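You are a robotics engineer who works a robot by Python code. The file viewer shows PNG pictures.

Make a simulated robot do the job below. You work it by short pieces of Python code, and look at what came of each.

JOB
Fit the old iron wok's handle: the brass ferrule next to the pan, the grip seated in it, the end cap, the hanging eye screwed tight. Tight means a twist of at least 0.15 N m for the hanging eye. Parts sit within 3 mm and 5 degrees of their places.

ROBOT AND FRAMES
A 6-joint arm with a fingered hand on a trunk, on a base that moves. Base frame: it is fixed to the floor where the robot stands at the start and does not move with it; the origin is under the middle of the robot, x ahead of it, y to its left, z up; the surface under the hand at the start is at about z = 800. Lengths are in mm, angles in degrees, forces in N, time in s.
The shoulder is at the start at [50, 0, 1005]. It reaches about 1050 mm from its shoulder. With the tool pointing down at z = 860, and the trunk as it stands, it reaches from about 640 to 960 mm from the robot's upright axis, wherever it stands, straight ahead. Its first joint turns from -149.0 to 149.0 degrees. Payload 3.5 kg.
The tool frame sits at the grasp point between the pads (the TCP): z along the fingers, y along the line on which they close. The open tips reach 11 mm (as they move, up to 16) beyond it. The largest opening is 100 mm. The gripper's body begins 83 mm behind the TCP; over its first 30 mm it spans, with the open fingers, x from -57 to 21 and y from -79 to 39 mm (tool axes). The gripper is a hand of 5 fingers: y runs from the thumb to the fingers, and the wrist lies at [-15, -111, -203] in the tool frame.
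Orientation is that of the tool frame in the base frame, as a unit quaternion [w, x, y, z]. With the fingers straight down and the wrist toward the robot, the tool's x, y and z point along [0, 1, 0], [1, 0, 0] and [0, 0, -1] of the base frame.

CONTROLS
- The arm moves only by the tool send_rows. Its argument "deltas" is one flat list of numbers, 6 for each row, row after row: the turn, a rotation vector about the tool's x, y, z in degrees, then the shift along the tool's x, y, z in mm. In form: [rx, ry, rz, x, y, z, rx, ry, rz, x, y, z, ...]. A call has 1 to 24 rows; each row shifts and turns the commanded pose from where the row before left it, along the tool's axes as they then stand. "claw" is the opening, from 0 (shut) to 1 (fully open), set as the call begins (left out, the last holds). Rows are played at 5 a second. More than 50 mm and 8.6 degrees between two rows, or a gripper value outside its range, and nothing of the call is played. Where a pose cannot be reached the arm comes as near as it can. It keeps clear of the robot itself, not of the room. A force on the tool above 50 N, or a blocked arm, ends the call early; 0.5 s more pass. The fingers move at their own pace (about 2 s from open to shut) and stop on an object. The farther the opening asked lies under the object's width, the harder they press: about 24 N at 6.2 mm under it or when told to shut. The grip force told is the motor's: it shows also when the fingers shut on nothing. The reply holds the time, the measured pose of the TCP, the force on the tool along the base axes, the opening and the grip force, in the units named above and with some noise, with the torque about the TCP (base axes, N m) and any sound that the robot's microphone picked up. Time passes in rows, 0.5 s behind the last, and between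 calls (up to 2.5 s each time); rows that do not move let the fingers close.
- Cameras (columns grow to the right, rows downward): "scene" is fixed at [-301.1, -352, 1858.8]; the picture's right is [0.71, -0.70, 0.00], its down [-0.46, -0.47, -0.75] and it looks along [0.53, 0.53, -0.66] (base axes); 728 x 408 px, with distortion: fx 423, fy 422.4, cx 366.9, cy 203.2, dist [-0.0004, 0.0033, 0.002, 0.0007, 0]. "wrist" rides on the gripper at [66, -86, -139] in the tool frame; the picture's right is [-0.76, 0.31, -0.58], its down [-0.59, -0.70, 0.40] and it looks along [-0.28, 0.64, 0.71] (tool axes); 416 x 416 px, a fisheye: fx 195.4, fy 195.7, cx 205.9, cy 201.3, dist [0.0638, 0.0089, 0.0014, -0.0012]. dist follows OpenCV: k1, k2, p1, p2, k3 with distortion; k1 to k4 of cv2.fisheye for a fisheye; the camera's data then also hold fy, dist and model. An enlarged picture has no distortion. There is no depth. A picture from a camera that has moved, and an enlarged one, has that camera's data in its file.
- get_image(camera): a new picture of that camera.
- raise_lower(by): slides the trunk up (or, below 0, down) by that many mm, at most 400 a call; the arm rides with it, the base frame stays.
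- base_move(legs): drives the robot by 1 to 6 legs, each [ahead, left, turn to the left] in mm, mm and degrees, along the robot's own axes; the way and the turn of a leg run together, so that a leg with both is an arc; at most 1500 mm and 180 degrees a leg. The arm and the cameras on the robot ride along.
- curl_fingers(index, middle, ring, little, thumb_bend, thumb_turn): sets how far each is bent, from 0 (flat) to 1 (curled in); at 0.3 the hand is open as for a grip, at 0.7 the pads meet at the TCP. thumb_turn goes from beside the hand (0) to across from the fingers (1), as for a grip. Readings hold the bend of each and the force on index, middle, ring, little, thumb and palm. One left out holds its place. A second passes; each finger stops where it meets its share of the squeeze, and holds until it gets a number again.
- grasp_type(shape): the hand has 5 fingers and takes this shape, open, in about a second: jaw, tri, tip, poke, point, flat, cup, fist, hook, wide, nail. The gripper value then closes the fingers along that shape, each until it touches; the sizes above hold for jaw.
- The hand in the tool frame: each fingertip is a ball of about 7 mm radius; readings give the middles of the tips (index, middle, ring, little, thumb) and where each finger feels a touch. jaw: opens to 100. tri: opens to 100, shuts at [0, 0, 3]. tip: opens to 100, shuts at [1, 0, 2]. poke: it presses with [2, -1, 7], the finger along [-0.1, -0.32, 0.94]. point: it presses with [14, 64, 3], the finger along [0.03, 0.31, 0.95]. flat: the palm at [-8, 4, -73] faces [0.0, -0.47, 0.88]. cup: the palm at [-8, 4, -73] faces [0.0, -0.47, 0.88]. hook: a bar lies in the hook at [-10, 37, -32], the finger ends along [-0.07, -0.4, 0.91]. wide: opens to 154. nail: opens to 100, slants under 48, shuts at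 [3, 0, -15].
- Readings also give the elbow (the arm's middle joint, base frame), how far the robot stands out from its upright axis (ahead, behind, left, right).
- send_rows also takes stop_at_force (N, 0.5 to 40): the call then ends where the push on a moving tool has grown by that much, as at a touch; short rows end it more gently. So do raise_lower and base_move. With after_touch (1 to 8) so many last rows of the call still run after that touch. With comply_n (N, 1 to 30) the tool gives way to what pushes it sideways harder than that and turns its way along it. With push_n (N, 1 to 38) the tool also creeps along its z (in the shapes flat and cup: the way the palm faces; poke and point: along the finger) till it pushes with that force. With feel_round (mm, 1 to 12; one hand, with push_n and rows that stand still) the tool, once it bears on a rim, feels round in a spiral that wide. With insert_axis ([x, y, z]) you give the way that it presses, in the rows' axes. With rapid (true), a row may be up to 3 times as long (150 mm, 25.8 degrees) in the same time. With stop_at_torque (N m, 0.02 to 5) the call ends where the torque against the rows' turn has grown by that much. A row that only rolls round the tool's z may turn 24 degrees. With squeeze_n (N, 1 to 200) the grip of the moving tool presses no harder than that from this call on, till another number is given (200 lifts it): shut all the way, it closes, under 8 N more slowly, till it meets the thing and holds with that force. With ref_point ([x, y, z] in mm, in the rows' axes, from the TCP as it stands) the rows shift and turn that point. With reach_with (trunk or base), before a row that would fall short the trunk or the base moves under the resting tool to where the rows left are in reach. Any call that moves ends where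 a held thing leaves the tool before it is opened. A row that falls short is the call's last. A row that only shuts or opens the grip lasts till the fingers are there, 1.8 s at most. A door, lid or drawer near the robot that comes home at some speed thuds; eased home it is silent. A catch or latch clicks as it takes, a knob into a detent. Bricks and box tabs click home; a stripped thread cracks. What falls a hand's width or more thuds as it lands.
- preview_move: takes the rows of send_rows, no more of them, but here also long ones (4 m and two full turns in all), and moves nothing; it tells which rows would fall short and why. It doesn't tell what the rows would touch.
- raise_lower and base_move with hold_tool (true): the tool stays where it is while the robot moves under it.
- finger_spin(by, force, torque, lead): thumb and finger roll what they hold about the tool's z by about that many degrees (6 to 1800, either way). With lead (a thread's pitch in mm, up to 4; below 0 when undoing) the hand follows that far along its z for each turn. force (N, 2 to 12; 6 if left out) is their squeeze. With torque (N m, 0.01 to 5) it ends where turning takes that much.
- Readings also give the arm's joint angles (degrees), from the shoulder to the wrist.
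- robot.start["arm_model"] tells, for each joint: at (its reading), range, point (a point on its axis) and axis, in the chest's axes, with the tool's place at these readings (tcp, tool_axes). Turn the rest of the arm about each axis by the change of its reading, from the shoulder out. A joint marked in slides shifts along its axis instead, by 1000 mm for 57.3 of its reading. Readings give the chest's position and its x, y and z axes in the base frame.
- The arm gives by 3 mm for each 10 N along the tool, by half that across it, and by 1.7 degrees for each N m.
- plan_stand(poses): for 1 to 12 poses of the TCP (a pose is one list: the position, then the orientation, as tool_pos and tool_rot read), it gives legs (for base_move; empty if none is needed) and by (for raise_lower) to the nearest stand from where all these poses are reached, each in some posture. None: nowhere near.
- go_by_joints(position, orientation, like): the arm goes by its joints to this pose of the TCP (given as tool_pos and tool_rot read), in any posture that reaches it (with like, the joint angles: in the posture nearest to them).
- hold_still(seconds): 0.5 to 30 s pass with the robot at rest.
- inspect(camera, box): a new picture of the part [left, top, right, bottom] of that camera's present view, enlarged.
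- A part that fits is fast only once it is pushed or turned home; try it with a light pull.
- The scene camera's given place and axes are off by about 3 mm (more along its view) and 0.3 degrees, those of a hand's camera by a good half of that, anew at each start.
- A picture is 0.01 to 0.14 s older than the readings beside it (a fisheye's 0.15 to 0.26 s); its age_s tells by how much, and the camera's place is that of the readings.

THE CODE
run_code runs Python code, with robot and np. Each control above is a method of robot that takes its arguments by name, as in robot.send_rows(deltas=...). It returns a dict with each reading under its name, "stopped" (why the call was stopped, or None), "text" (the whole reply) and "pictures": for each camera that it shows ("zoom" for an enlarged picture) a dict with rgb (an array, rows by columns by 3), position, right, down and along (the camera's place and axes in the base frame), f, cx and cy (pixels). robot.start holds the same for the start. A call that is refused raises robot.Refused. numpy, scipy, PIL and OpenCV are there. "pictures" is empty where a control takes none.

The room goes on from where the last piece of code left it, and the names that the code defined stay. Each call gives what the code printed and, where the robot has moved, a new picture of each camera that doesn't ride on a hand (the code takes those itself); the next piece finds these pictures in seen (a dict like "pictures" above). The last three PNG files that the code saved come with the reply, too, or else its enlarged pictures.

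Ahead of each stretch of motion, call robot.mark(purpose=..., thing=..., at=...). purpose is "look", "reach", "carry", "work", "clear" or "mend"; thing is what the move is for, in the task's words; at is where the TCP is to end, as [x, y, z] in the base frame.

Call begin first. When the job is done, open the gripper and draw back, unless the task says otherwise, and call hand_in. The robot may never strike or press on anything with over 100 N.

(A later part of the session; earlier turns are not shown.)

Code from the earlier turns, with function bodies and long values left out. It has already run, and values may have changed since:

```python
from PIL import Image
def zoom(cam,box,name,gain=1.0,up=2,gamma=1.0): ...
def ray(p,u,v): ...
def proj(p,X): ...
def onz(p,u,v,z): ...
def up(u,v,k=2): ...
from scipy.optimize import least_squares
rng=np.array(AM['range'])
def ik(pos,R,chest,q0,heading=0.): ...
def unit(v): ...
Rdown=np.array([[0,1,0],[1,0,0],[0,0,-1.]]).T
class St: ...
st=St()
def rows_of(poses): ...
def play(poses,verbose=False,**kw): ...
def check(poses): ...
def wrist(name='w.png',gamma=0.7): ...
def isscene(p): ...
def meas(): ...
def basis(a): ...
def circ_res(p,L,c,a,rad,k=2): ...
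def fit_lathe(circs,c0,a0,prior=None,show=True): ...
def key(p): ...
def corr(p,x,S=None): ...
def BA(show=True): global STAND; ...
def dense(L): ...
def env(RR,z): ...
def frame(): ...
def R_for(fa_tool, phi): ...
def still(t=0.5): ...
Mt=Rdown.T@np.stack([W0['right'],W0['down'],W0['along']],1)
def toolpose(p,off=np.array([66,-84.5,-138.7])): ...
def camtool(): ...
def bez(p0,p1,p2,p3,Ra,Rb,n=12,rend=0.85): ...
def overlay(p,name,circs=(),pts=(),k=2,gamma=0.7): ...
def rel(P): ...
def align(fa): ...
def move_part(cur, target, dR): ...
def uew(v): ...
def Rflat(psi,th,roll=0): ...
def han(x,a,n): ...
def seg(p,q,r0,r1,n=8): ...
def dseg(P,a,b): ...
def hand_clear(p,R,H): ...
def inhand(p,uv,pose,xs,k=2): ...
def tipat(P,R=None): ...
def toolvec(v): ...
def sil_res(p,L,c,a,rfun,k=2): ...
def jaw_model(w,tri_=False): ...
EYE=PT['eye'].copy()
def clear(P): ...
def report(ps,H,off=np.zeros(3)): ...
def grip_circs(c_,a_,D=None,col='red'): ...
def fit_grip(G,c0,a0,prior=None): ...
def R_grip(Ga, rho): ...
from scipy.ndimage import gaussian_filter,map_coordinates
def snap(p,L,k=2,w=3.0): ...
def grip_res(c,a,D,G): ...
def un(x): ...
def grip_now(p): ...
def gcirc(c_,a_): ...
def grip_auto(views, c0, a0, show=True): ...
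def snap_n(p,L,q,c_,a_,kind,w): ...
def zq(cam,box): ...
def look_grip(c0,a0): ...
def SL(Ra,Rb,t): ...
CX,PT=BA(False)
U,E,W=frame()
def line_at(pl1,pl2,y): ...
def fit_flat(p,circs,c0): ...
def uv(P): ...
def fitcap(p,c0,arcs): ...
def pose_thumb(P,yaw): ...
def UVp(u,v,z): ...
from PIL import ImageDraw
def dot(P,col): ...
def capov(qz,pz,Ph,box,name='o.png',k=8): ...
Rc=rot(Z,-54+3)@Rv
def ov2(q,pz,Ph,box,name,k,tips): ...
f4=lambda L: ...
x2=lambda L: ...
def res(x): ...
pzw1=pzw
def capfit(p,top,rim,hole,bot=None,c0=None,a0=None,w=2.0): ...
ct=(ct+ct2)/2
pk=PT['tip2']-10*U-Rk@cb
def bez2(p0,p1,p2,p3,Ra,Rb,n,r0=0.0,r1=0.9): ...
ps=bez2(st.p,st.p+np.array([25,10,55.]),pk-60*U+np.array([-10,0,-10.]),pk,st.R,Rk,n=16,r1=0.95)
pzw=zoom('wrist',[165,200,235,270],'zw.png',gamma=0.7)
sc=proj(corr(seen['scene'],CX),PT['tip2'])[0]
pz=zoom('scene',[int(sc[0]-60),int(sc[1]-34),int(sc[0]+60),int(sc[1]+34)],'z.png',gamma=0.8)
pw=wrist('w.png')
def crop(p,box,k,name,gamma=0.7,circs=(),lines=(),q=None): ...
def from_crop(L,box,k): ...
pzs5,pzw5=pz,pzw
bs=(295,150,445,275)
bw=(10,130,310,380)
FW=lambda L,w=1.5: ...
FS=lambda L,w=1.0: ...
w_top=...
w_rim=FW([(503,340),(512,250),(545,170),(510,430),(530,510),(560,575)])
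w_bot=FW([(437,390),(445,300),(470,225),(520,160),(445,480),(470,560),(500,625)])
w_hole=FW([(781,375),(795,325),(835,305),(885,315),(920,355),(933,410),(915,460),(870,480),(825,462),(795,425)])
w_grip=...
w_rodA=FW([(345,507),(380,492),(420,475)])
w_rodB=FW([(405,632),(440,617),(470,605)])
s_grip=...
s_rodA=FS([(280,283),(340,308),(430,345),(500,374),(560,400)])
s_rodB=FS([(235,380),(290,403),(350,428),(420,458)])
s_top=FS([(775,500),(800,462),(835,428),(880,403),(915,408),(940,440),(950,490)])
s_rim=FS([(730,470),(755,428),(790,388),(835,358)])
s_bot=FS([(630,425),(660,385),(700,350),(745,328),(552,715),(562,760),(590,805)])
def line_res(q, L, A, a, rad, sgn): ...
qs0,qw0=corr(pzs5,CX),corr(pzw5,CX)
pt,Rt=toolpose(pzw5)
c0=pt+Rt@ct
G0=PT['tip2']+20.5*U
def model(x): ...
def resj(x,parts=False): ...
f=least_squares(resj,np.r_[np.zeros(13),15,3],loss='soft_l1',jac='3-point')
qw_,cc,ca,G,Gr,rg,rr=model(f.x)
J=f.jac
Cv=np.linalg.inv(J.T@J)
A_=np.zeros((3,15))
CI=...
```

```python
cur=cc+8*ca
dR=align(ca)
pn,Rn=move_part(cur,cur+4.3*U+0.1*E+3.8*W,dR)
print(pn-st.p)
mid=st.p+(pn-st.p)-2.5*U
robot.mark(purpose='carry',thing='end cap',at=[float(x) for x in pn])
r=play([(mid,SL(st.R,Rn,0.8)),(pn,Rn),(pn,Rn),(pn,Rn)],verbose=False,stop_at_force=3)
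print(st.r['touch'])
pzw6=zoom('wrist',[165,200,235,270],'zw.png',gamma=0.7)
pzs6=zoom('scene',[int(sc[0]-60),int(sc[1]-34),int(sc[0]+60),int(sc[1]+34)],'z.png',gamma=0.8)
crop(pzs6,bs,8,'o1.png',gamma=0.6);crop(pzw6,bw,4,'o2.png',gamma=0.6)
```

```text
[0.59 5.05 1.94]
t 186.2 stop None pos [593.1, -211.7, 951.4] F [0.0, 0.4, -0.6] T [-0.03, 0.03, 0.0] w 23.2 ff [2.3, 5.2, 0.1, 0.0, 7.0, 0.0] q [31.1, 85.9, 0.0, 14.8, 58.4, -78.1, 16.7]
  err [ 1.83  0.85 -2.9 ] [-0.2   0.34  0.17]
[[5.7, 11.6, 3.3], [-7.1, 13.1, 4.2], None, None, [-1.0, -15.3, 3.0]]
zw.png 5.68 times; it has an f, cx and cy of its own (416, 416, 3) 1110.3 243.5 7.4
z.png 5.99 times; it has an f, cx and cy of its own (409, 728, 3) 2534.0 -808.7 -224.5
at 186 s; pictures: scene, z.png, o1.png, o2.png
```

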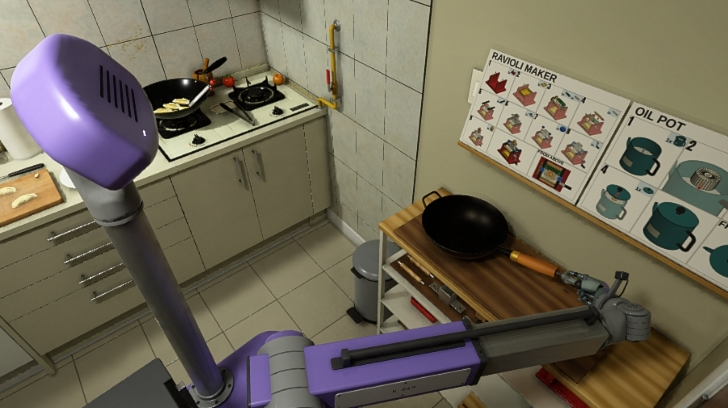

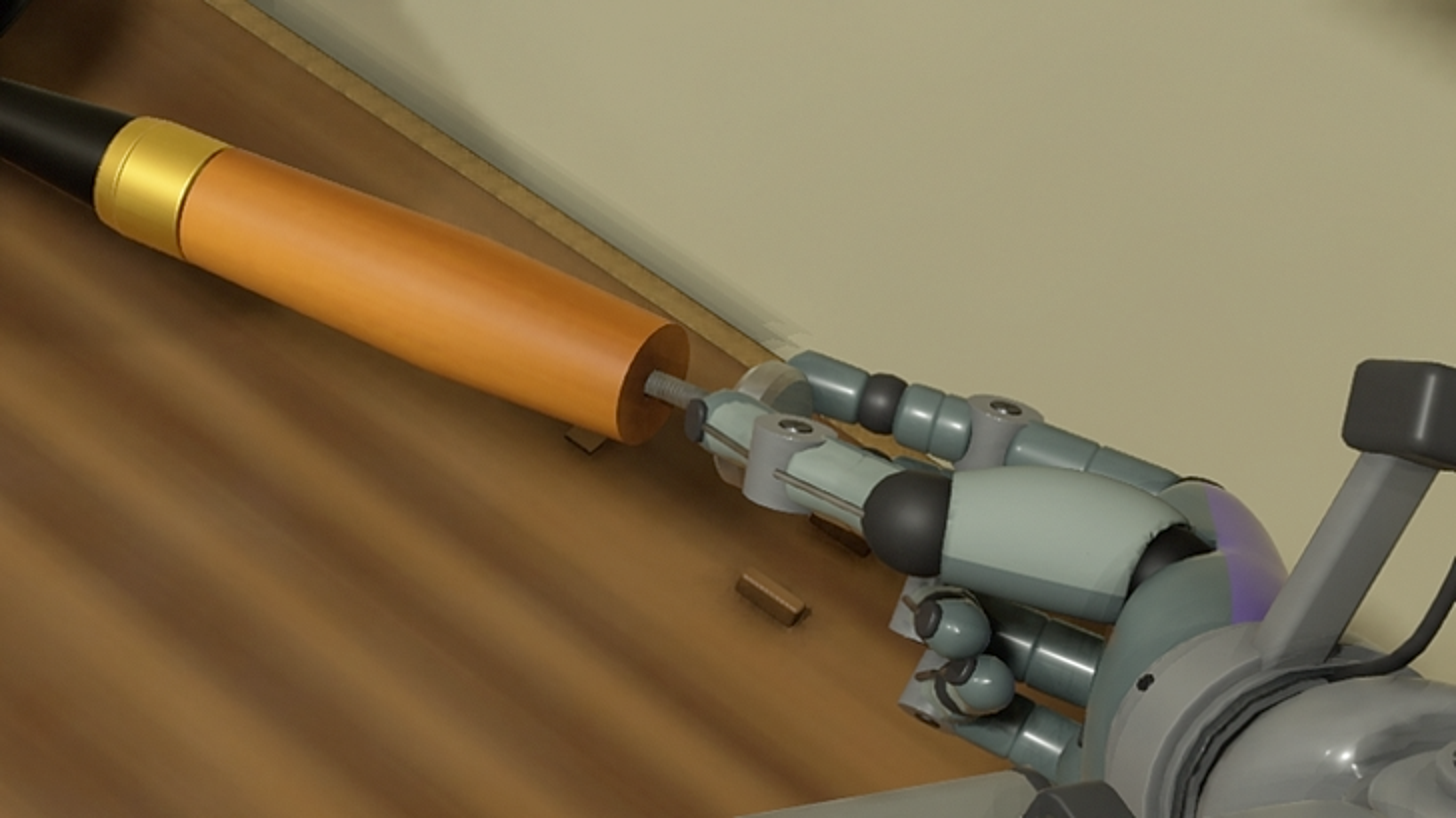

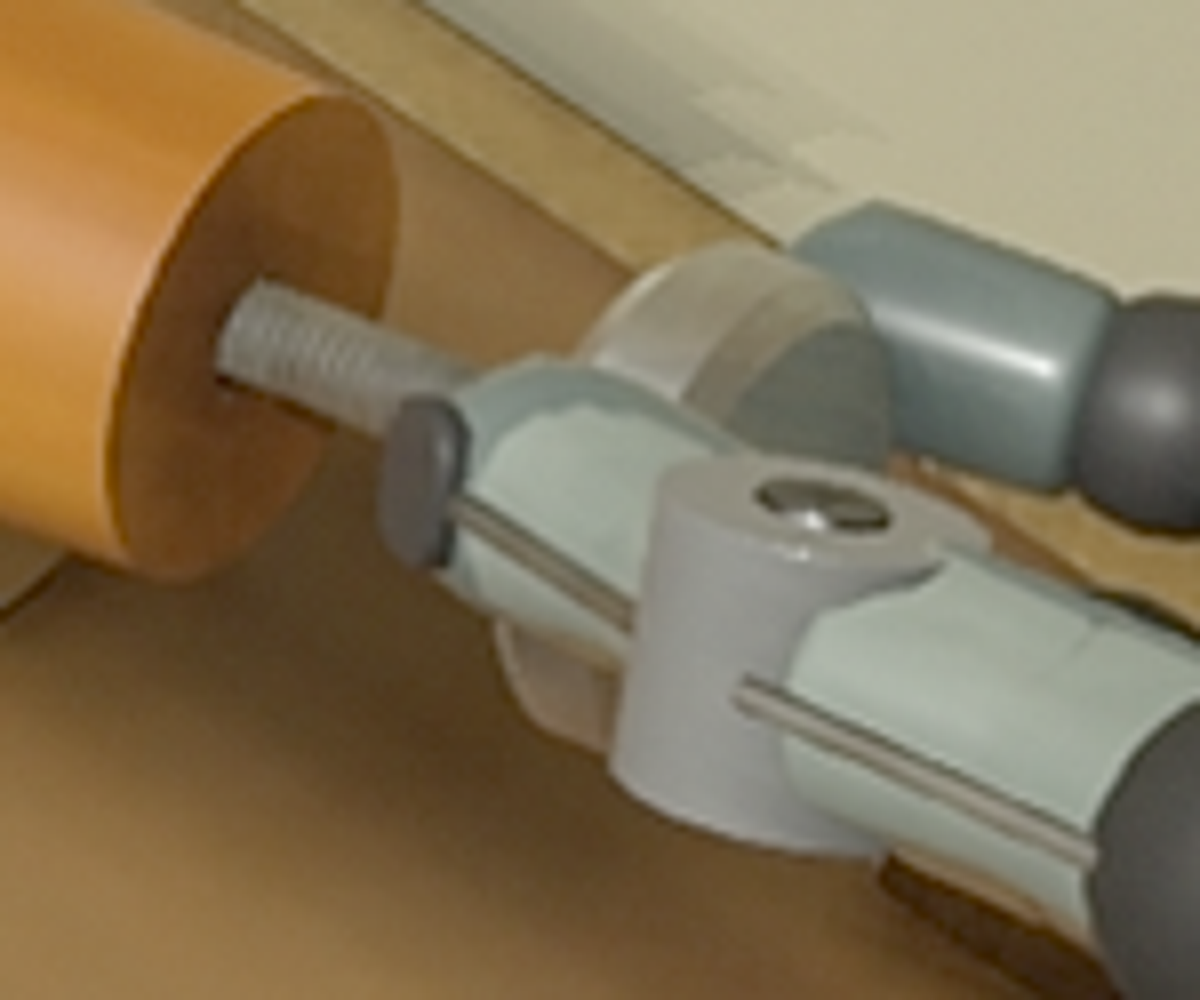

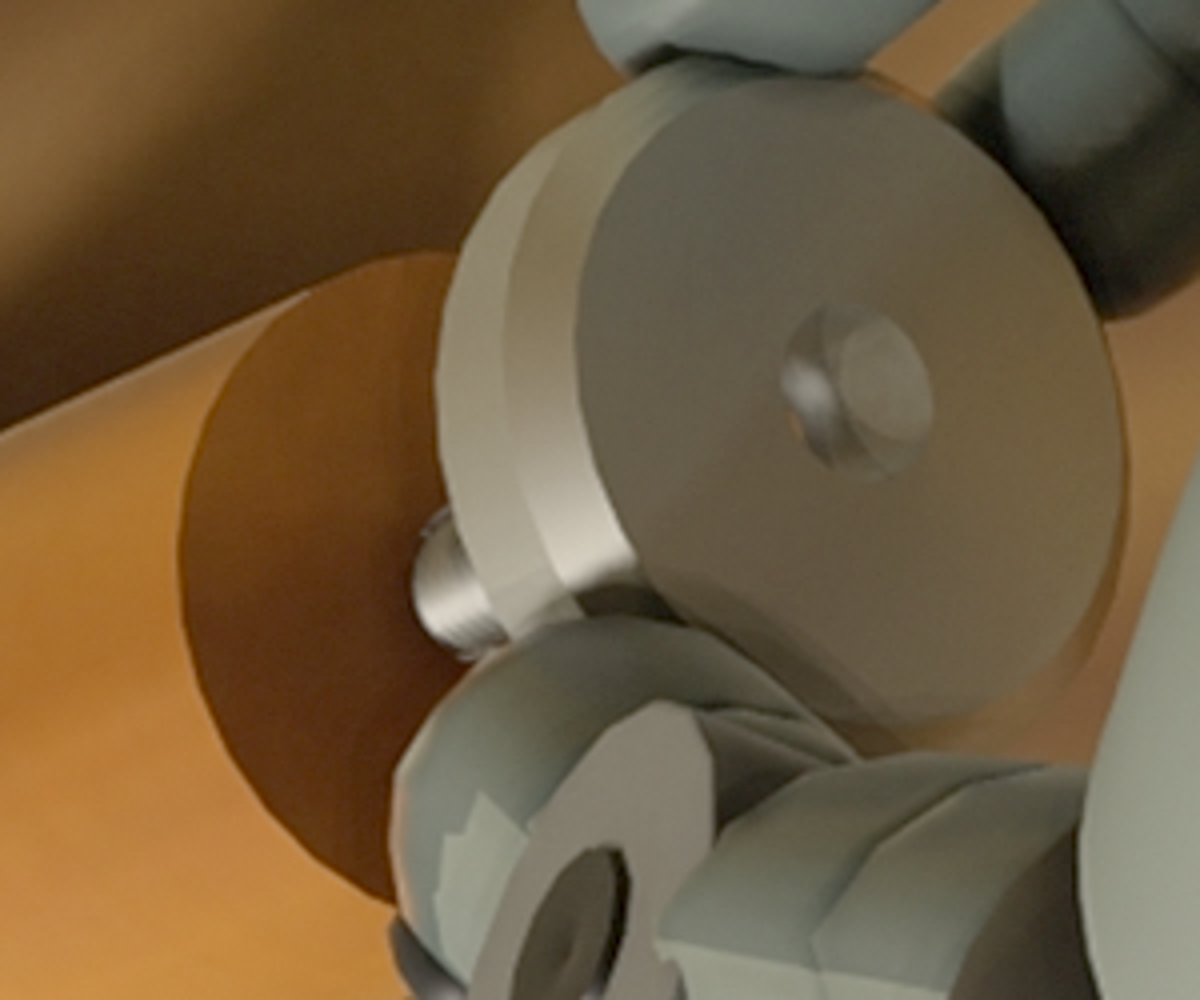

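```python
x5=f.x.copy();G5,Gr5=G.copy(),Gr.copy();rel5=uew(cc+8*ca-G)
FW=lambda L,w=1.5:snap(pzw6,from_crop(L,bw,4),w=w)
FS=lambda L,w=1.0:snap(pzs6,from_crop(L,bs,8),w=w)
w_grip=FW([(179,550),(190,460),(220,380),(275,310),(340,268),(410,251),(445,252),(190,660),(225,750),(280,830),(345,882),(385,902)])
s_top=FS([(722,420),(750,380),(790,345),(830,324),(865,330),(883,365),(888,420)])
s_rim=FS([(682,392),(710,348),(745,308),(790,280)])
s_bot=FS([(580,345),(610,305),(650,270),(695,248),(495,630),(505,675),(535,720)])
qs0,qw0=corr(pzs6,CX),corr(pzw6,CX)
pt,Rt=toolpose(pzw6);c0=pt+Rt@ct
def res6(x,parts=False):
    qw_=dict(qw0);qw_['position']=qw0['position']+x[0:3]
    cc=c0+x[3:6];ca=unit(U+x[6]*E/100+x[7]*W/100)
    P_=dict(wt=circ_res(qw_,w_top,cc,ca,12.9),wr=circ_res(qw_,w_rim,cc+2.1*ca,ca,15),wb=circ_res(qw_,w_bot,cc+7.2*ca,ca,15),wh=circ_res(qw_,w_hole,cc,ca,3.55),
      wg=circ_res(qw_,w_grip,Gr5,U,15),st=circ_res(qs0,s_top,cc,ca,12.9),sr=circ_res(qs0,s_rim,cc+2.1*ca,ca,15),sb=circ_res(qs0,s_bot,cc+7.2*ca,ca,15))
    if parts: return P_,qw_,cc,ca
    return np.r_[np.concatenate([np.array(v)/(0.5 if k[0]=='w' else 0.3) for k,v in P_.items()]),x[0:3]/2]
f=least_squares(res6,np.zeros(8),loss='soft_l1',jac='3-point')
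P_,qw_,cc,ca=res6(f.x,True);print(f.x.round(2),{k:round(float(np.sqrt(np.mean(np.square(v)))),2) for k,v in P_.items()})
print('cap bottom rel rod base',uew(cc+8*ca-G5),'axis',uew(ca).round(3),'before',rel5)
CI=[(cc,ca,12.9,'red'),(cc+2.1*ca,ca,15,'lime'),(cc+7.2*ca,ca,15,'cyan'),(cc,ca,3.55,'red'),(Gr5,U,15,'yellow'),(G5,U,3,'blue'),(G5-20.5*U,U,3,'blue')]
crop(pzs6,bs,8,'o1.png',0.6,CI);crop(pzw6,bw,4,'o2.png',0.6,CI,q=qw_)
```

```text
[ 0.27 -0.71 -2.14  0.4   0.07 -2.94 -1.08  0.69] {'wt': 0.7, 'wr': 0.57, 'wb': 0.32, 'wh': 0.75, 'wg': 0.79, 'st': 0.49, 'sr': 0.52, 'sb': 1.1}
cap bottom rel rod base [-22.9    0.6   -0.39] axis [ 1.   -0.01  0.01] before [-27.11  -0.11  -3.95]
at 186 s; pictures: o1.png, o2.png
```

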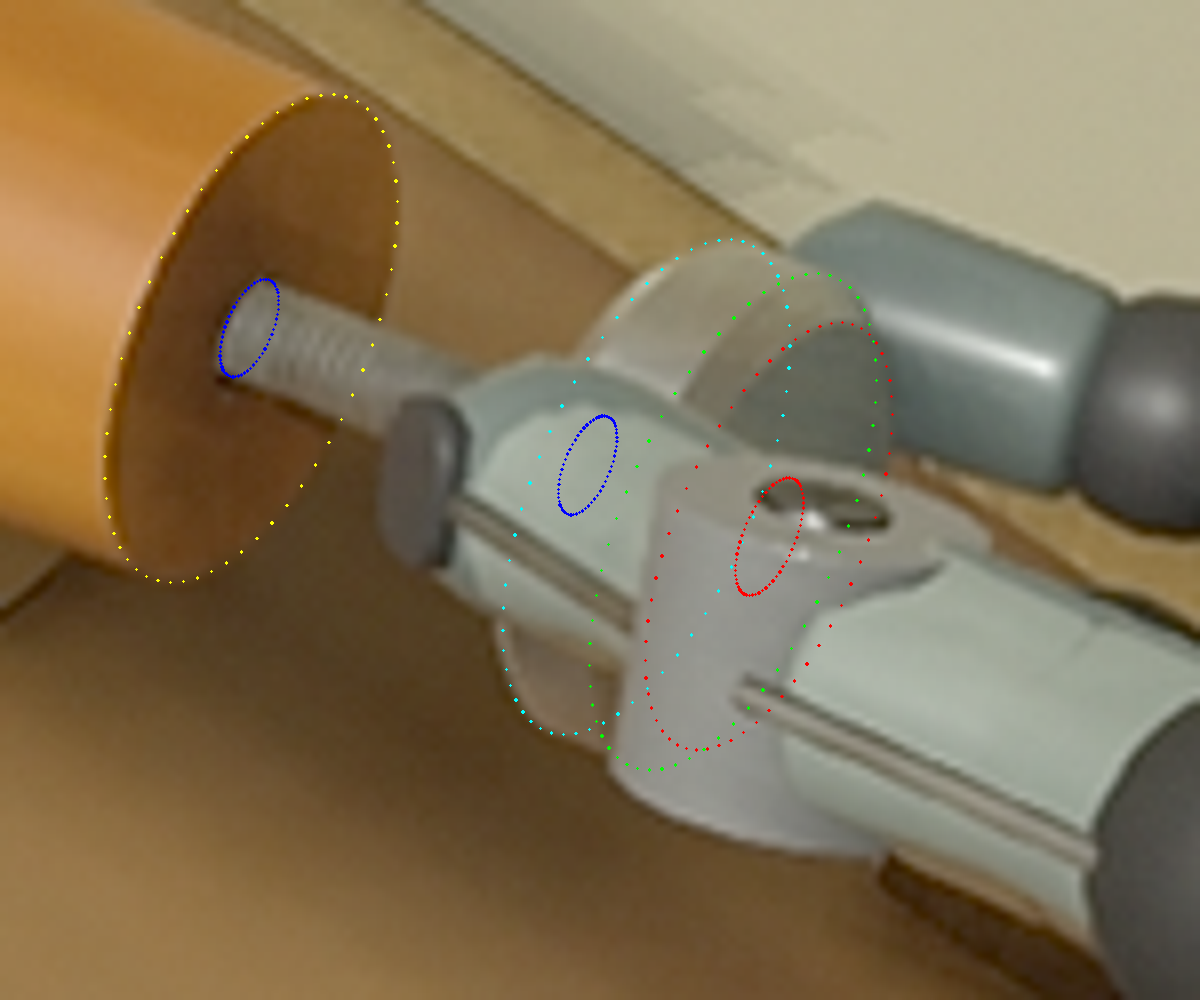

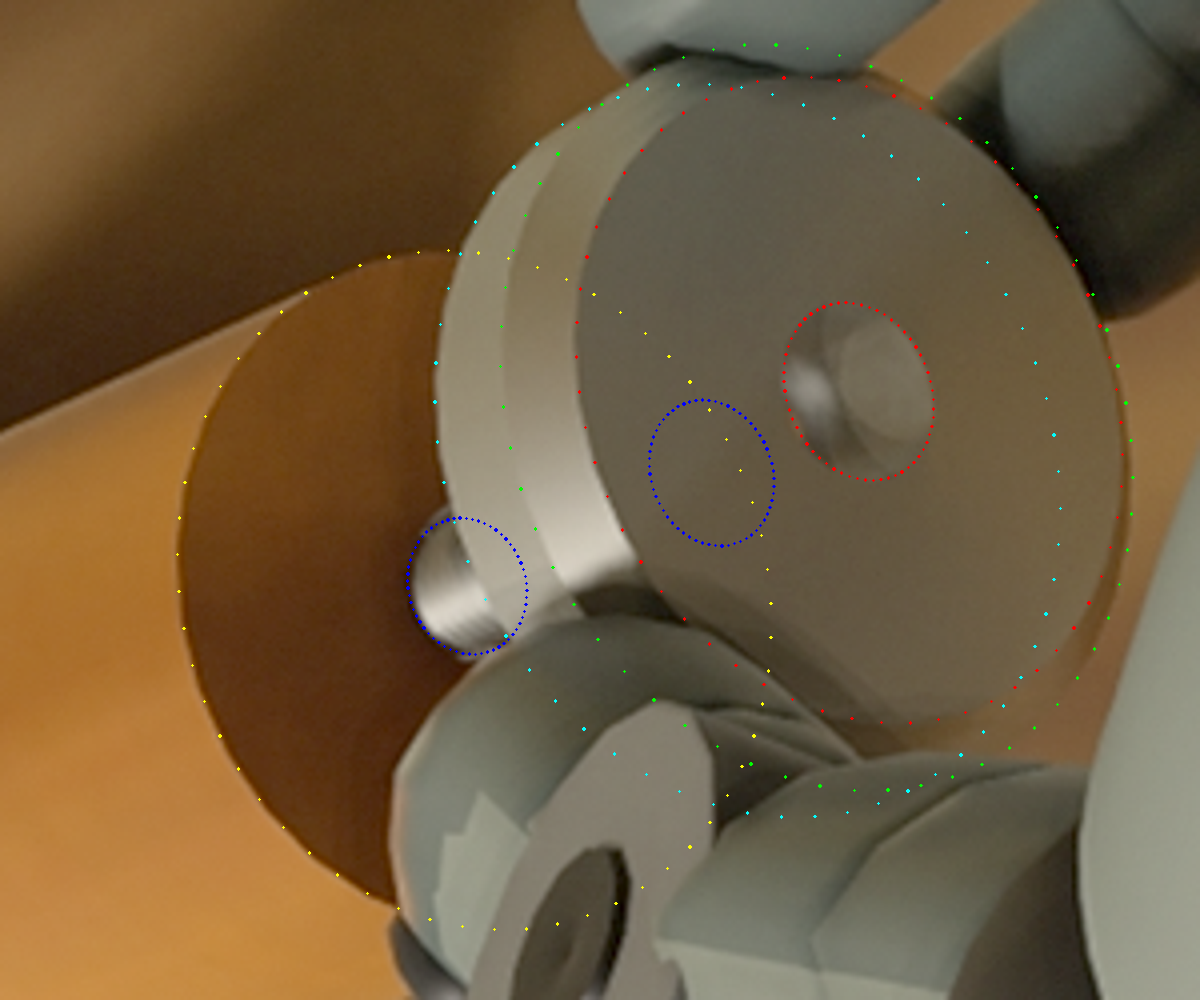

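```python
pA=st.p+1.2*U-0.5*E+0.3*W
ps=[(pA,st.R)]+[(pA+s*U,st.R) for s in (1.5,3,5,8,11,14,17,19.5,21.3,22.6)]
robot.mark(purpose='carry',thing='end cap',at=[float(x) for x in ps[-1][0]])
p_before=meas()[0];cmd_before=st.p.copy()
r=play(ps,verbose=True,stop_at_force=3)
print('moved',uew(meas()[0]-p_before))
pzw7=zoom('wrist',[165,200,235,270],'zw.png',gamma=0.7)
pzs7=zoom('scene',[int(sc[0]-60),int(sc[1]-34),int(sc[0]+60),int(sc[1]+34)],'z.png',gamma=0.8)
```

```text
time: 188.9
tool_pos: [594.5, -190.1, 944.1]
tool_rot: [-0.501, 0.716, 0.368, 0.318]
wrist_force: [-1.0, -1.8, 0.1]
torque: [-0.01, -0.01, 0.01]
grip_width: 23.5
finger_force: 11.9
shape: tri
bend: [0.64, 0.62, 1.0, 1.0, 0.59, 1.0]
finger forces: [2.7, 6.1, 0.0, 0.0, 8.3, 0.0]
fingertips: [[9.2, 15.5, 3.5], [-10.2, 17.3, 3.2], [-22.6, -19.7, -54.8], [-31.7, -17.7, -62.7], [0.0, -19.3, 2.6]]
touch: [[5.3, 11.6, 2.7], [-6.8, 13.1, 3.0], -, -, [-1.4, -15.1, 2.0]]
joint angles: [29.6, 85.2, 0.0, 14.3, 58.5, -76.4, 16.9]
elbow: [388.4, -311.5, 1054.2]
joints allow a turn about the tool's z of: [60.0, -70.0]
trunk travel left (down, up): [-602.0, 108.0]
robot x, y, heading: [-203.7, 0.1, -0.3]
stands out: [844.0, 313.0, 310.0, 422.0]
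chest position: [-204.5, 0.3, 1105.9]
chest axes: [[1.0, -0.0035, -0.0009], [0.0035, 1.0, 0.0003], [0.0009, -0.0003, 1.0]]
  err [ 1.67 -0.23 -3.13] [-0.22  0.44  0.04]
moved [22.83 -0.56 -0.26]
zw.png 5.68 times; it has an f, cx and cy of its own (416, 416, 3) 1110.3 243.5 7.4
z.png 5.99 times; it has an f, cx and cy of its own (409, 728, 3) 2534.0 -808.7 -224.5
at 189 s; pictures: scene, zw.png, z.png
```

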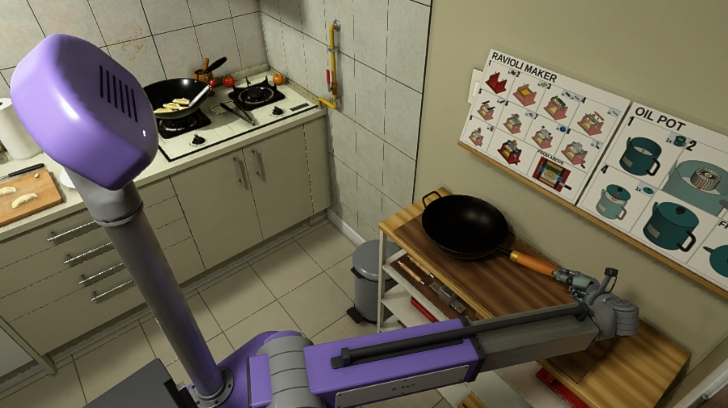

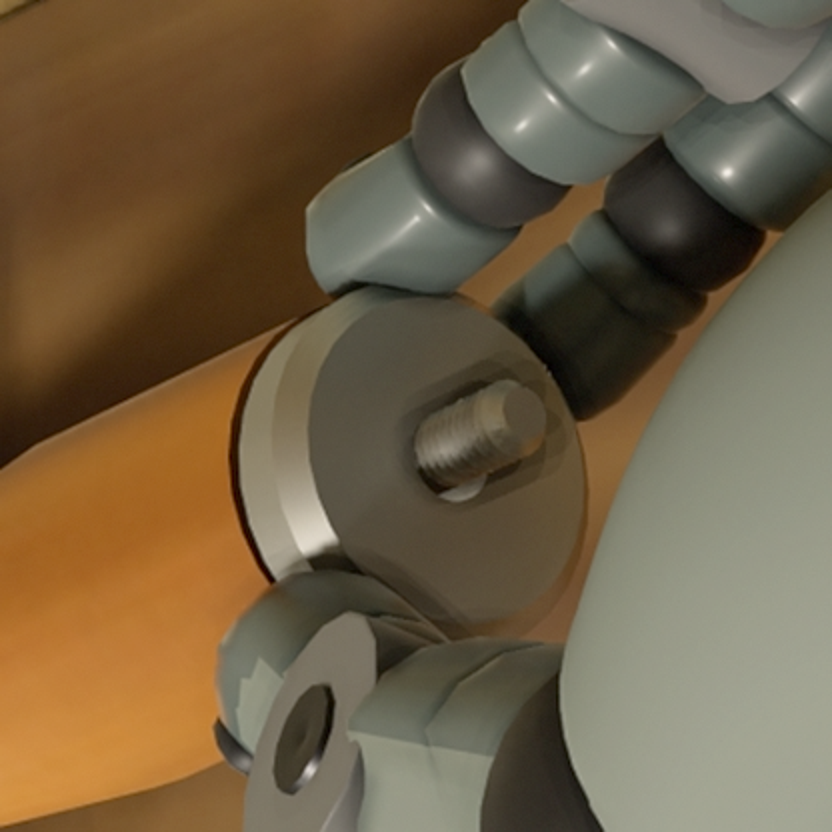

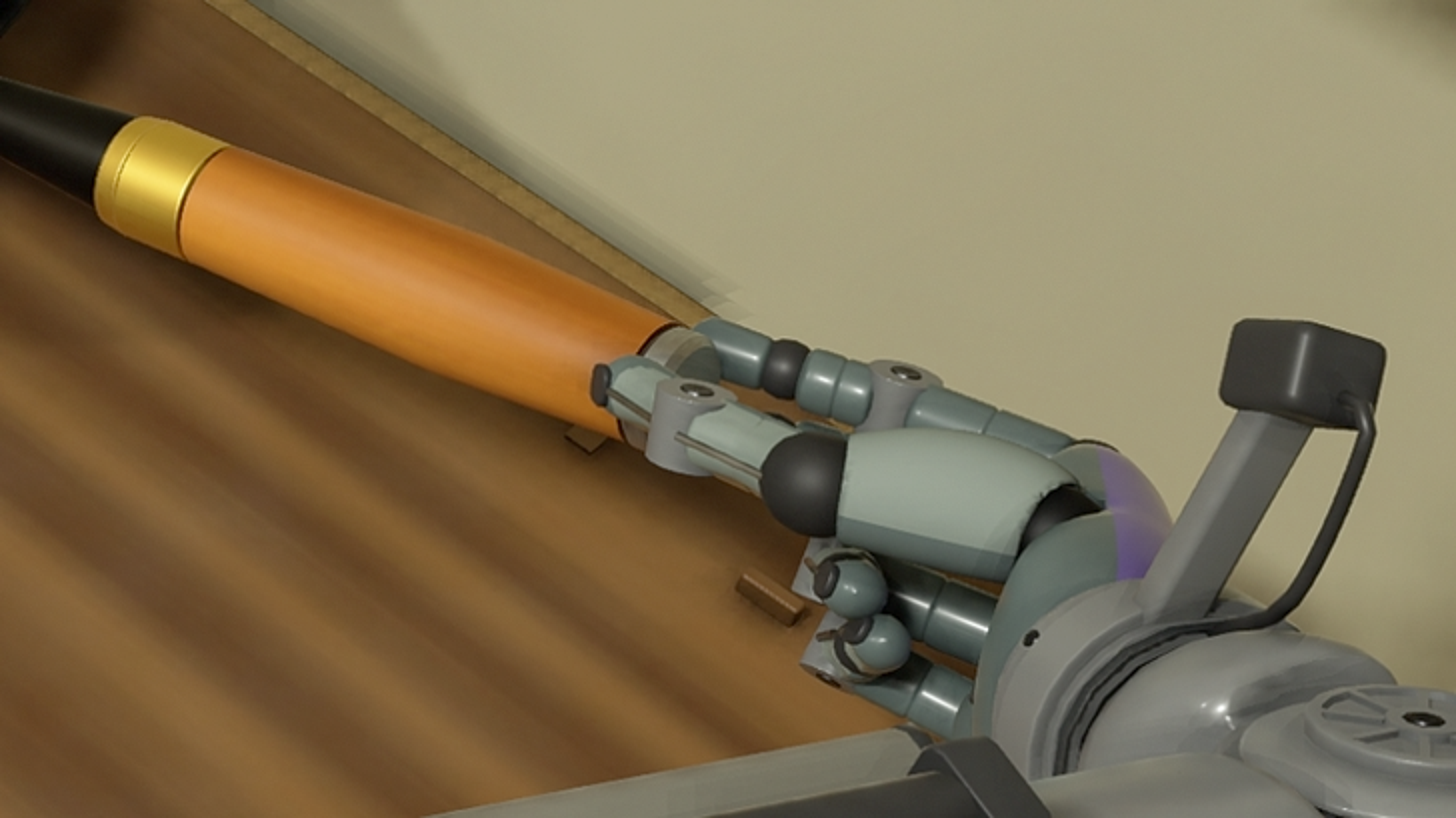

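```python
import cv2
def rewarp(pa,pb):
    # picture pa in the pixel frame of pb (same camera pose in the tool)
    Ka=np.array([[pa['f'],0,pa['cx']],[0,pa['f'],pa['cy']],[0,0,1]]);Kb=np.array([[pb['f'],0,pb['cx']],[0,pb['f'],pb['cy']],[0,0,1]])
    return cv2.warpPerspective(pa['rgb'],Kb@np.linalg.inv(Ka),(416,416),flags=cv2.INTER_CUBIC)
def edges(im):
    g=(im/255.)**0.6
    m=np.sqrt(sum(gaussian_filter(g[...,k],0.8,order=(0,1))**2+gaussian_filter(g[...,k],0.8,order=(1,0))**2 for k in range(3)));return np.clip(m/0.04,0,1)
A_=edges(rewarp(pzw1,pzw5));B_=edges(pzw5['rgb']);C_=edges(pzw6['rgb'])
im=np.stack([A_,B_,B_],-1);Image.fromarray((im[40:380,80:340]*255).astype(np.uint8)).resize((780,1020),Image.BICUBIC).save('o1.png')
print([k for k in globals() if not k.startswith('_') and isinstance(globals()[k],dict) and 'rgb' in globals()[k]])
print(EYE,PT['eye'])
```

```text
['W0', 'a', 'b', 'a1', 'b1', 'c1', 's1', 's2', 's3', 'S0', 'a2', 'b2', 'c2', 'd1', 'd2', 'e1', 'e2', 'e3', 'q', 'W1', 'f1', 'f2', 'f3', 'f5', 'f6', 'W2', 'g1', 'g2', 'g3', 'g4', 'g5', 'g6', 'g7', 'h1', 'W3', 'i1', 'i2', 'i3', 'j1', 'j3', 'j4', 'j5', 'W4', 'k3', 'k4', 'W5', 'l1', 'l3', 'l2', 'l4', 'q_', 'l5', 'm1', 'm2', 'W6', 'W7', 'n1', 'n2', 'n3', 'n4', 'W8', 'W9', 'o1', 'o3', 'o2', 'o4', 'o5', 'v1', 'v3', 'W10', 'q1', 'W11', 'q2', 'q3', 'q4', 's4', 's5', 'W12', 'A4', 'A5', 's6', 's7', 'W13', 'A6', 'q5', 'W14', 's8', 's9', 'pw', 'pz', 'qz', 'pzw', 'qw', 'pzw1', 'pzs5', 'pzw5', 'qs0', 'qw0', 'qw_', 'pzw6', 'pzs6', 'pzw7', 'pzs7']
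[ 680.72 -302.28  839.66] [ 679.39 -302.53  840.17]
at 189 s; pictures: o1.png
```

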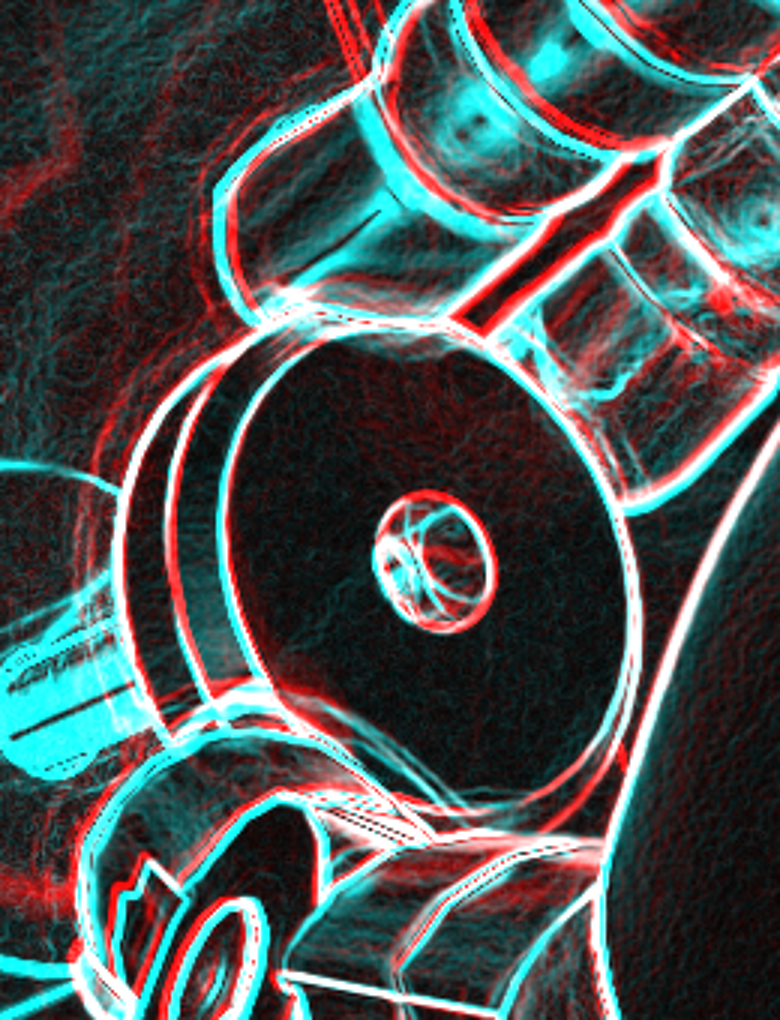

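```python
cands=[]
for k in list(globals()):
    v=globals()[k]
    if isinstance(v,dict) and 'rgb' in v and not k.startswith('_'):
        try:
            if (PT['eye']-v['position'])@v['along']<=0: continue
            x,y=proj(v,PT['eye'])[0];H_,W_=v['rgb'].shape[:2]
            if 15<x<W_-15 and 15<y<H_-15: cands.append((round(v['f']/np.linalg.norm(PT['eye']-v['position']),2),k,v['position'].round(0),(round(x),round(y))))
        except Exception as e: pass
cands.sort(key=lambda t:-t[0])
for t_ in cands[:12]: print(t_)
ims=[]
for s_,k,_,(x,y) in cands[:6]:
    v=globals()[k];h=int(38*s_)
    im=Image.fromarray(((v['rgb']/255.)**0.7*255).astype(np.uint8)).crop((x-h,y-h+int(5*s_),x+h,y+h+int(5*s_))).resize((480,480),Image.BICUBIC);ims.append(np.array(im))
Image.fromarray(np.vstack([np.hstack(ims[:3]),np.hstack(ims[3:6])])).save('o1.png')
```

```text
(np.float64(6.54), 'n4', array([ 616., -155., 1004.]), (234, 204))
(np.float64(4.86), 'g5', array([ 399., -268.,  981.]), (198, 213))
(np.float64(3.62), 'b1', array([ 468., -212., 1202.]), (223, 196))
(np.float64(3.49), 's2', array([-301., -352., 1859.]), (406, 267))
(np.float64(2.18), 'f6', array([-301., -352., 1859.]), (535, 327))
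(np.float64(2.18), 'm1', array([-301., -352., 1859.]), (535, 327))
(np.float64(1.88), 'b', array([ 468., -212., 1202.]), (337, 285))
(np.float64(1.79), 'pz', array([-301., -352., 1859.]), (576, 371))
(np.float64(1.79), 'pzs5', array([-301., -352., 1859.]), (576, 371))
(np.float64(1.79), 'qs0', array([-304., -350., 1860.]), (586, 368))
(np.float64(1.79), 'pzs6', array([-301., -352., 1859.]), (576, 371))
(np.float64(1.79), 'pzs7', array([-301., -352., 1859.]), (576, 371))
at 189 s; pictures: o1.png
```

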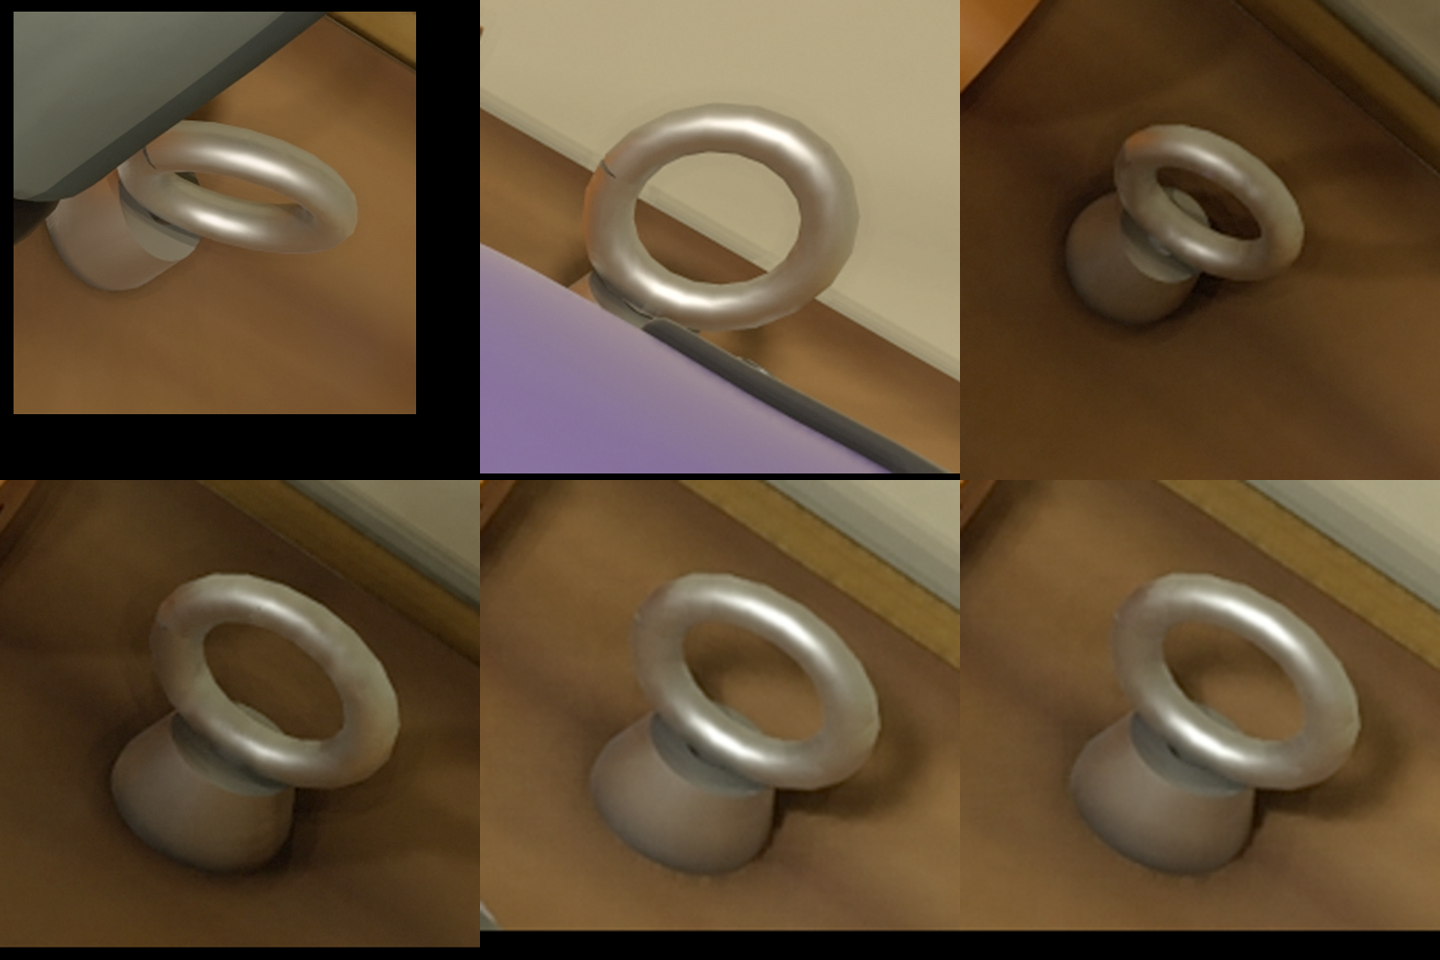

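```python
ch0=np.array(st.r['chest position']);q_now=np.array(st.r['joint angles'])
TIP=G5-20.5*U
def phirange(ch,hd=-0.3,fa=np.array([0,0,1.]),pt_tool=np.zeros(3),P=None,verbose=False):
    P=TIP-4*U if P is None else P
    out={}
    q0,_=ik(P-R_for(fa,60)@pt_tool,R_for(fa,60),ch,q_now,hd)
    for rngs in (range(60,271,10),range(50,-120,-10)):
        q=q0.copy()
        for ph in rngs:
            R=R_for(fa,ph);q,e=ik(P-R@pt_tool,R,ch,q,hd)
            m=np.minimum(q-rng[:,0],rng[:,1]-q);m[2]=99
            out[ph]=(q.copy(),bool((m>=[0,0,0,0.2,1,1,1]).all() and e<1))
    ok=[ph for ph in sorted(out) if out[ph][1]]
    if verbose:
        for ph in sorted(out): print(ph,out[ph][0].round(1),out[ph][1])
    segs=[]
    for ph in ok:
        if segs and segs[-1][1]==ph-10: segs[-1][1]=ph
        else: segs.append([ph,ph])
    return segs
print(phirange(ch0,verbose=True))
for dz in (0,-100,-200):
    for dy in (0,-100,-200):
        print(dz,dy,[(dx,phirange(ch0+[dx,dy,dz])) for dx in (0,60,120)])
```

```text
-110 [  26.    82.8    0.    26.5   74.7 -144.2  189.9] False
-100 [  25.6   83.9    0.    26.3   66.1 -144.5  175.6] False
-90 [  25.3   85.     0.    26.1   57.7 -143.6  161.4] False
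-80 [  25.1   86.1    0.    25.6   50.1 -141.4  148. ] False
-70 [  24.9   87.1    0.    25.1   43.8 -138.3  135.7] False
-60 [  24.8   88.1    0.    24.4   38.9 -134.4  124.7] False
-50 [  24.8   88.9    0.    23.5   35.3 -129.8  114.6] False
-40 [  25.    89.7    0.    22.6   33.  -124.8  105.4] False
-30 [  25.2   90.2    0.    21.6   31.7 -119.5   96.9] False
-20 [  25.5   90.6    0.    20.6   31.3 -114.    88.6] False
-10 [  25.9   90.8    0.    19.5   31.8 -108.4   80.6] False
0 [  26.5   90.7    0.    18.5   33.2 -102.8   72.5] True
10 [ 27.1  90.5   0.   17.5  35.3 -97.3  64.2] True
20 [ 27.7  89.9   0.   16.6  38.3 -92.1  55.6] True
30 [ 28.4  89.2   0.   15.8  42.  -87.3  46.6] True
40 [ 29.2  88.2   0.   15.2  46.6 -83.1  37. ] True
50 [ 29.9  87.    0.   14.7  52.  -79.7  26.8] True
60 [ 30.6  85.7   0.   14.4  57.9 -77.3  16.2] True
70 [ 31.2  84.3   0.   14.4  64.3 -76.    5.2] True
80 [ 31.7  82.9   0.   14.5  70.8 -76.   -5.8] True
90 [ 32.1  81.5   0.   14.9  77.2 -77.1 -16.7] True
100 [ 32.3  80.2   0.   15.4  83.1 -79.4 -27.2] True
110 [ 32.5  79.    0.   16.1  88.4 -82.6 -37.2] True
120 [ 32.4  78.    0.   16.9  93.  -86.6 -46.6] True
130 [ 32.3  77.3   0.   17.9  96.8 -91.2 -55.4] True
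140 [ 32.   76.8   0.   18.9  99.9 -96.2 -63.8] False
150 [  31.6   76.4    0.    19.9  102.2 -101.5  -71.8] False
160 [  31.1   76.4    0.    21.   103.8 -106.9  -79.6] False
170 [  30.6   76.5    0.    22.   104.7 -112.3  -87.4] False
180 [  30.    76.8    0.    23.   104.8 -117.7  -95.3] False
190 [  29.4   77.3    0.    23.9  104.  -122.9 -103.4] False
200 [  28.8   78.     0.    24.6  102.2 -127.9 -112.1] False
210 [  28.2   78.7    0.    25.3   99.3 -132.6 -121.5] False
220 [  27.6   79.6    0.    25.8   95.2 -136.7 -131.9] False
230 [  27.    80.6    0.    26.2   89.7 -140.1 -143.5] False
240 [  26.5   81.7    0.    26.4   82.8 -142.7 -156.3] False
250 [  26.    82.8    0.    26.5   74.7 -144.2 -170.1] False
260 [  25.6   83.9    0.    26.3   66.1 -144.5 -184.4] False
270 [  25.3   85.     0.    26.1   57.7 -143.6 -198.6] False
[[0, 130]]
0 0 [(0, [[0, 130]]), (60, [[-10, 160]]), (120, [[-10, 160]])]
0 -100 [(0, [[-20, 160]]), (60, [[-20, 170]]), (120, [[-20, 170]])]
0 -200 [(0, [[-30, 180]]), (60, [[-30, 190]]), (120, [[-30, 180]])]
-100 0 [(0, [[10, 140]]), (60, [[0, 170]]), (120, [[0, 160]])]
-100 -100 [(0, [[-10, 170]]), (60, [[-10, 180]]), (120, [[-10, 170]])]
-100 -200 [(0, [[-20, 190]]), (60, [[-20, 190]]), (120, [[-10, 190]])]
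-200 0 [(0, [[20, 150]]), (60, [[10, 170]]), (120, [[10, 170]])]
-200 -100 [(0, [[0, 170]]), (60, [[0, 180]]), (120, [[10, 180]])]
-200 -200 [(0, [[-10, 190]]), (60, [[0, 200]]), (120, [[0, 190]])]
at 189 s; pictures: none, as the robot has not moved
```

```python
pp=dict(pw);M_=Rc@Mt;pp['position']=np.array([436.4,-361.9,828.5])+Rc@np.array([66,-84.5,-138.7]);pp['right'],pp['down'],pp['along']=M_.T
for u_,v_ in ((288,570),(310,632),(355,735),(392,812)): print(onz(pp,*up(u_,v_),0).round(0))
for u_,v_ in ((150,775),(200,760),(260,768),(310,800)): print('base',onz(pp,*up(u_,v_),250).round(0))
H_=jaw_model(22,True)
for ph in (-20,-10,0,10,20,30,150,170,190):
    R=R_for(np.array([0,0,1.]),ph);hc=hand_clear(TIP-2*U,R,H_);print(ph,{k:(int(v[2]),int(v[3]),int(v[4])) for k,v in hc.items() if k in('body','wrist','cam')})
for dz in (0,-80,-150):
    print(dz,[((dx,dy),phirange(ch0+[dx,dy,dz])) for dx,dy in ((40,-60),(60,-80),(60,-120))])
```

```text
[ 327. -539.    0.]
[ 166. -520.    0.]
[-134. -489.    0.]
[-400. -457.    0.]
base [155. -97. 250.]
base [ 138. -178.  250.]
base [  70. -254.  250.]
base [ -39. -294.  250.]
-20 {'body': (119, 130, 47), 'wrist': (219, 96, -16), 'cam': (222, 54, 23)}
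-10 {'body': (119, 140, 52), 'wrist': (220, 115, 2), 'cam': (237, 67, 8)}
0 {'body': (119, 150, 59), 'wrist': (219, 135, 22), 'cam': (249, 82, -3)}
10 {'body': (112, 149, 67), 'wrist': (215, 154, 41), 'cam': (259, 99, -10)}
20 {'body': (106, 144, 76), 'wrist': (209, 172, 59), 'cam': (259, 117, 4)}
30 {'body': (101, 140, 86), 'wrist': (202, 184, 75), 'cam': (255, 137, 24)}
150 {'body': (90, 104, 99), 'wrist': (50, 158, 152), 'cam': (115, 218, 190)}
170 {'body': (94, 107, 94), 'wrist': (42, 124, 146), 'cam': (86, 192, 189)}
190 {'body': (100, 103, 81), 'wrist': (47, 86, 134), 'cam': (64, 163, 183)}
0 [((40, -60), [[-20, 170]]), ((60, -80), [[-20, 170]]), ((60, -120), [[-20, 180]])]
-80 [((40, -60), [[-10, 170]]), ((60, -80), [[-10, 180]]), ((60, -120), [[-10, 180]])]
-150 [((40, -60), [[0, 180]]), ((60, -80), [[0, 180]]), ((60, -120), [[0, 180]])]
at 189 s; pictures: none, as the robot has not moved
```

```python
print(np.round(Rdown,2))
Re=Rdown.copy()
PE=np.array([680.,-302.4,884.])
BM=np.array([40.,-60.,0])
P1=PE-BM+np.array([0,-12,0])
pa=st.p-14*U
ps=[(st.p-3*U,st.R),(pa,st.R)]+bez2(pa,pa-45*U,P1+np.array([-15,-35,45.]),P1,st.R,Re,n=15,r0=0.03,r1=0.97)
Q=check(ps);print(Q[-1]);report(ps[2:],jaw_model(42,True))
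R_=np.array(rows_of(ps)).reshape(-1,6);print(np.linalg.norm(R_[:,:3],axis=1).max(),np.linalg.norm(R_[:,3:],axis=1).max())
ps2=[(P1+t*BM,Re) for t in np.linspace(0,1,7)];report(ps2,jaw_model(42,True))
for p_,R__ in ps: print(p_.round(0))
```

```text
[[ 0.  1.  0.]
 [ 1.  0.  0.]
 [ 0.  0. -1.]]
17 rows; qmin [ 21.21  85.39   0.    14.17  15.72 -78.03 -26.91] qmax [ 30.89  90.9    0.    15.95  58.83 -54.5   16.74] ok True
[ 21.21  88.47   0.    14.62  15.72 -54.5  -26.76]
        ['wok', 'handle', 'mat', 'wall', 'ledge', 'eye', 'side']
 fingers [209.  17.  62.  64.  99.  33. 195.] [ 0  0 14 14  6 14  7]
   thumb [210.  19.  63. 139.  81.  69. 216.] [ 0  0 14 14  7 14  5]
    body [248.  49.  99.  72.  58.  87. 161.] [14 14  0 14  8 14  5]
   wrist [275.  76. 174. 154.  52. 179.  96.] [14 14  0 14 10 14  3]
     cam [220.  67. 199. 188.  75. 223. 186.] [14 14 14  8  8 14  2]
7.515554540310984 11.000000000000025
        ['wok', 'handle', 'mat', 'wall', 'ledge', 'eye', 'side']
 fingers [240.  74.  62.  19. 137.  18. 180.] [0 0 0 6 0 3 6]
   thumb [244.  31.  63.  94. 100.  28. 213.] [0 0 0 6 6 6 6]
    body [248.  49. 132.  27.  60.  86. 171.] [0 0 0 6 6 2 6]
   wrist [275.  76. 191. 109.  17. 161. 158.] [0 0 0 6 6 6 6]
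     cam [220.  63. 199. 151.  62. 182. 234.] [0 3 0 6 6 6 6]
[ 593. -193.  948.]
[ 592. -203.  952.]
[ 591. -207.  953.]
[ 591. -213.  954.]
[ 592. -221.  955.]
[ 594. -229.  954.]
[ 597. -238.  952.]
[ 601. -247.  948.]
[ 606. -255.  943.]
[ 612. -261.  936.]
[ 618. -265.  928.]
[ 623. -267.  919.]
[ 628. -267.  911.]
[ 633. -265.  902.]
[ 636. -261.  894.]
[ 639. -257.  888.]
[ 640. -254.  884.]
at 189 s; pictures: none, as the robot has not moved
```

```python
PE=np.array([669.,-306,878.])
P1=PE-BM+np.array([0,-4,0])
pa=st.p-14*U
ps=[(st.p.copy(),st.R),(st.p-4*U,st.R),(pa,st.R)]+bez2(pa,pa-45*U,P1+np.array([-12,-38,48.]),P1,st.R,Re,n=15,r0=0.03,r1=0.97)
report(ps[3:],jaw_model(38,True))
ps2=[(P1+t*BM,Re) for t in np.linspace(0,1,7)];report(ps2,jaw_model(38,True))
robot.mark(purpose='clear',thing='end cap',at=[float(x) for x in pa])
r=play(ps[:3],claw=0.38)
pzw8=zoom('wrist',[150,190,240,280],'zw.png',gamma=0.7)
robot.mark(purpose='reach',thing='hanging eye',at=[float(x) for x in P1])
r=play(ps[3:])
pzs8=zoom('scene',[int(sc[0]-60),int(sc[1]-34),int(sc[0]+60),int(sc[1]+34)],'z.png',gamma=0.8)
pw=wrist('w.png')
```

```text
['wok', 'handle', 'mat', 'wall', 'ledge', 'eye', 'side']
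 fingers [208.  15.  56.  76. 100.  37. 196.] [ 0  0 14 14  6 14  7]
   thumb [210.  17.  57. 148.  86.  76. 217.] [ 0  0 14 14  7 14  5]
    body [241.  39.  99.  84.  65.  83. 162.] [14 14  0 14  8 14  5]
   wrist [270.  72. 174. 165.  61. 180.  96.] [14 14  0 11  9 14  3]
     cam [216.  67. 193. 193.  80. 225. 186.] [14 14 14  6  6 14  2]
        ['wok', 'handle', 'mat', 'wall', 'ledge', 'eye', 'side']
 fingers [234.  68.  56.  31. 143.  11. 184.] [0 0 0 6 0 4 6]
   thumb [240.  28.  57. 103. 107.  28. 217.] [0 0 0 6 6 6 6]
    body [241.  39. 126.  39.  68.  80. 175.] [0 0 0 6 6 4 6]
   wrist [270.  72. 185. 120.  29. 159. 162.] [0 0 0 6 6 6 6]
     cam [216.  60. 193. 162.  74. 184. 237.] [0 4 0 6 6 6 6]
t 190.8 stop None pos [593.2, -201.4, 948.8] F [0.3, 0.1, 0.4] T [0.01, 0.0, 0.03] w 40.2 ff [0.0, 0.1, 0.0, 0.0, 0.1, 0.1] q [30.5, 85.6, 0.0, 14.5, 58.4, -77.4, 16.8]
  err [ 1.58  1.73 -2.76] [-0.2   0.34  0.17]
zw.png 4.34 times; it has an f, cx and cy of its own (416, 416, 3) 849.0 259.7 50.4
t 194.9 stop None pos [629.8, -248.9, 875.3] F [0.4, 0.5, -0.4] T [-0.02, -0.01, -0.02] w 40.2 ff [0.0, 0.1, 0.0, 0.0, 0.0, 0.0] q [21.2, 87.9, 0.0, 14.0, 15.4, -54.1, -26.7]
  err [ 0.8  1.1 -2.7] [-0.08  0.41 -0.  ]
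z.png 5.99 times; it has an f, cx and cy of its own (409, 728, 3) 2534.0 -808.7 -224.5
at 195 s; pictures: scene, zw.png, z.png, w.png
```

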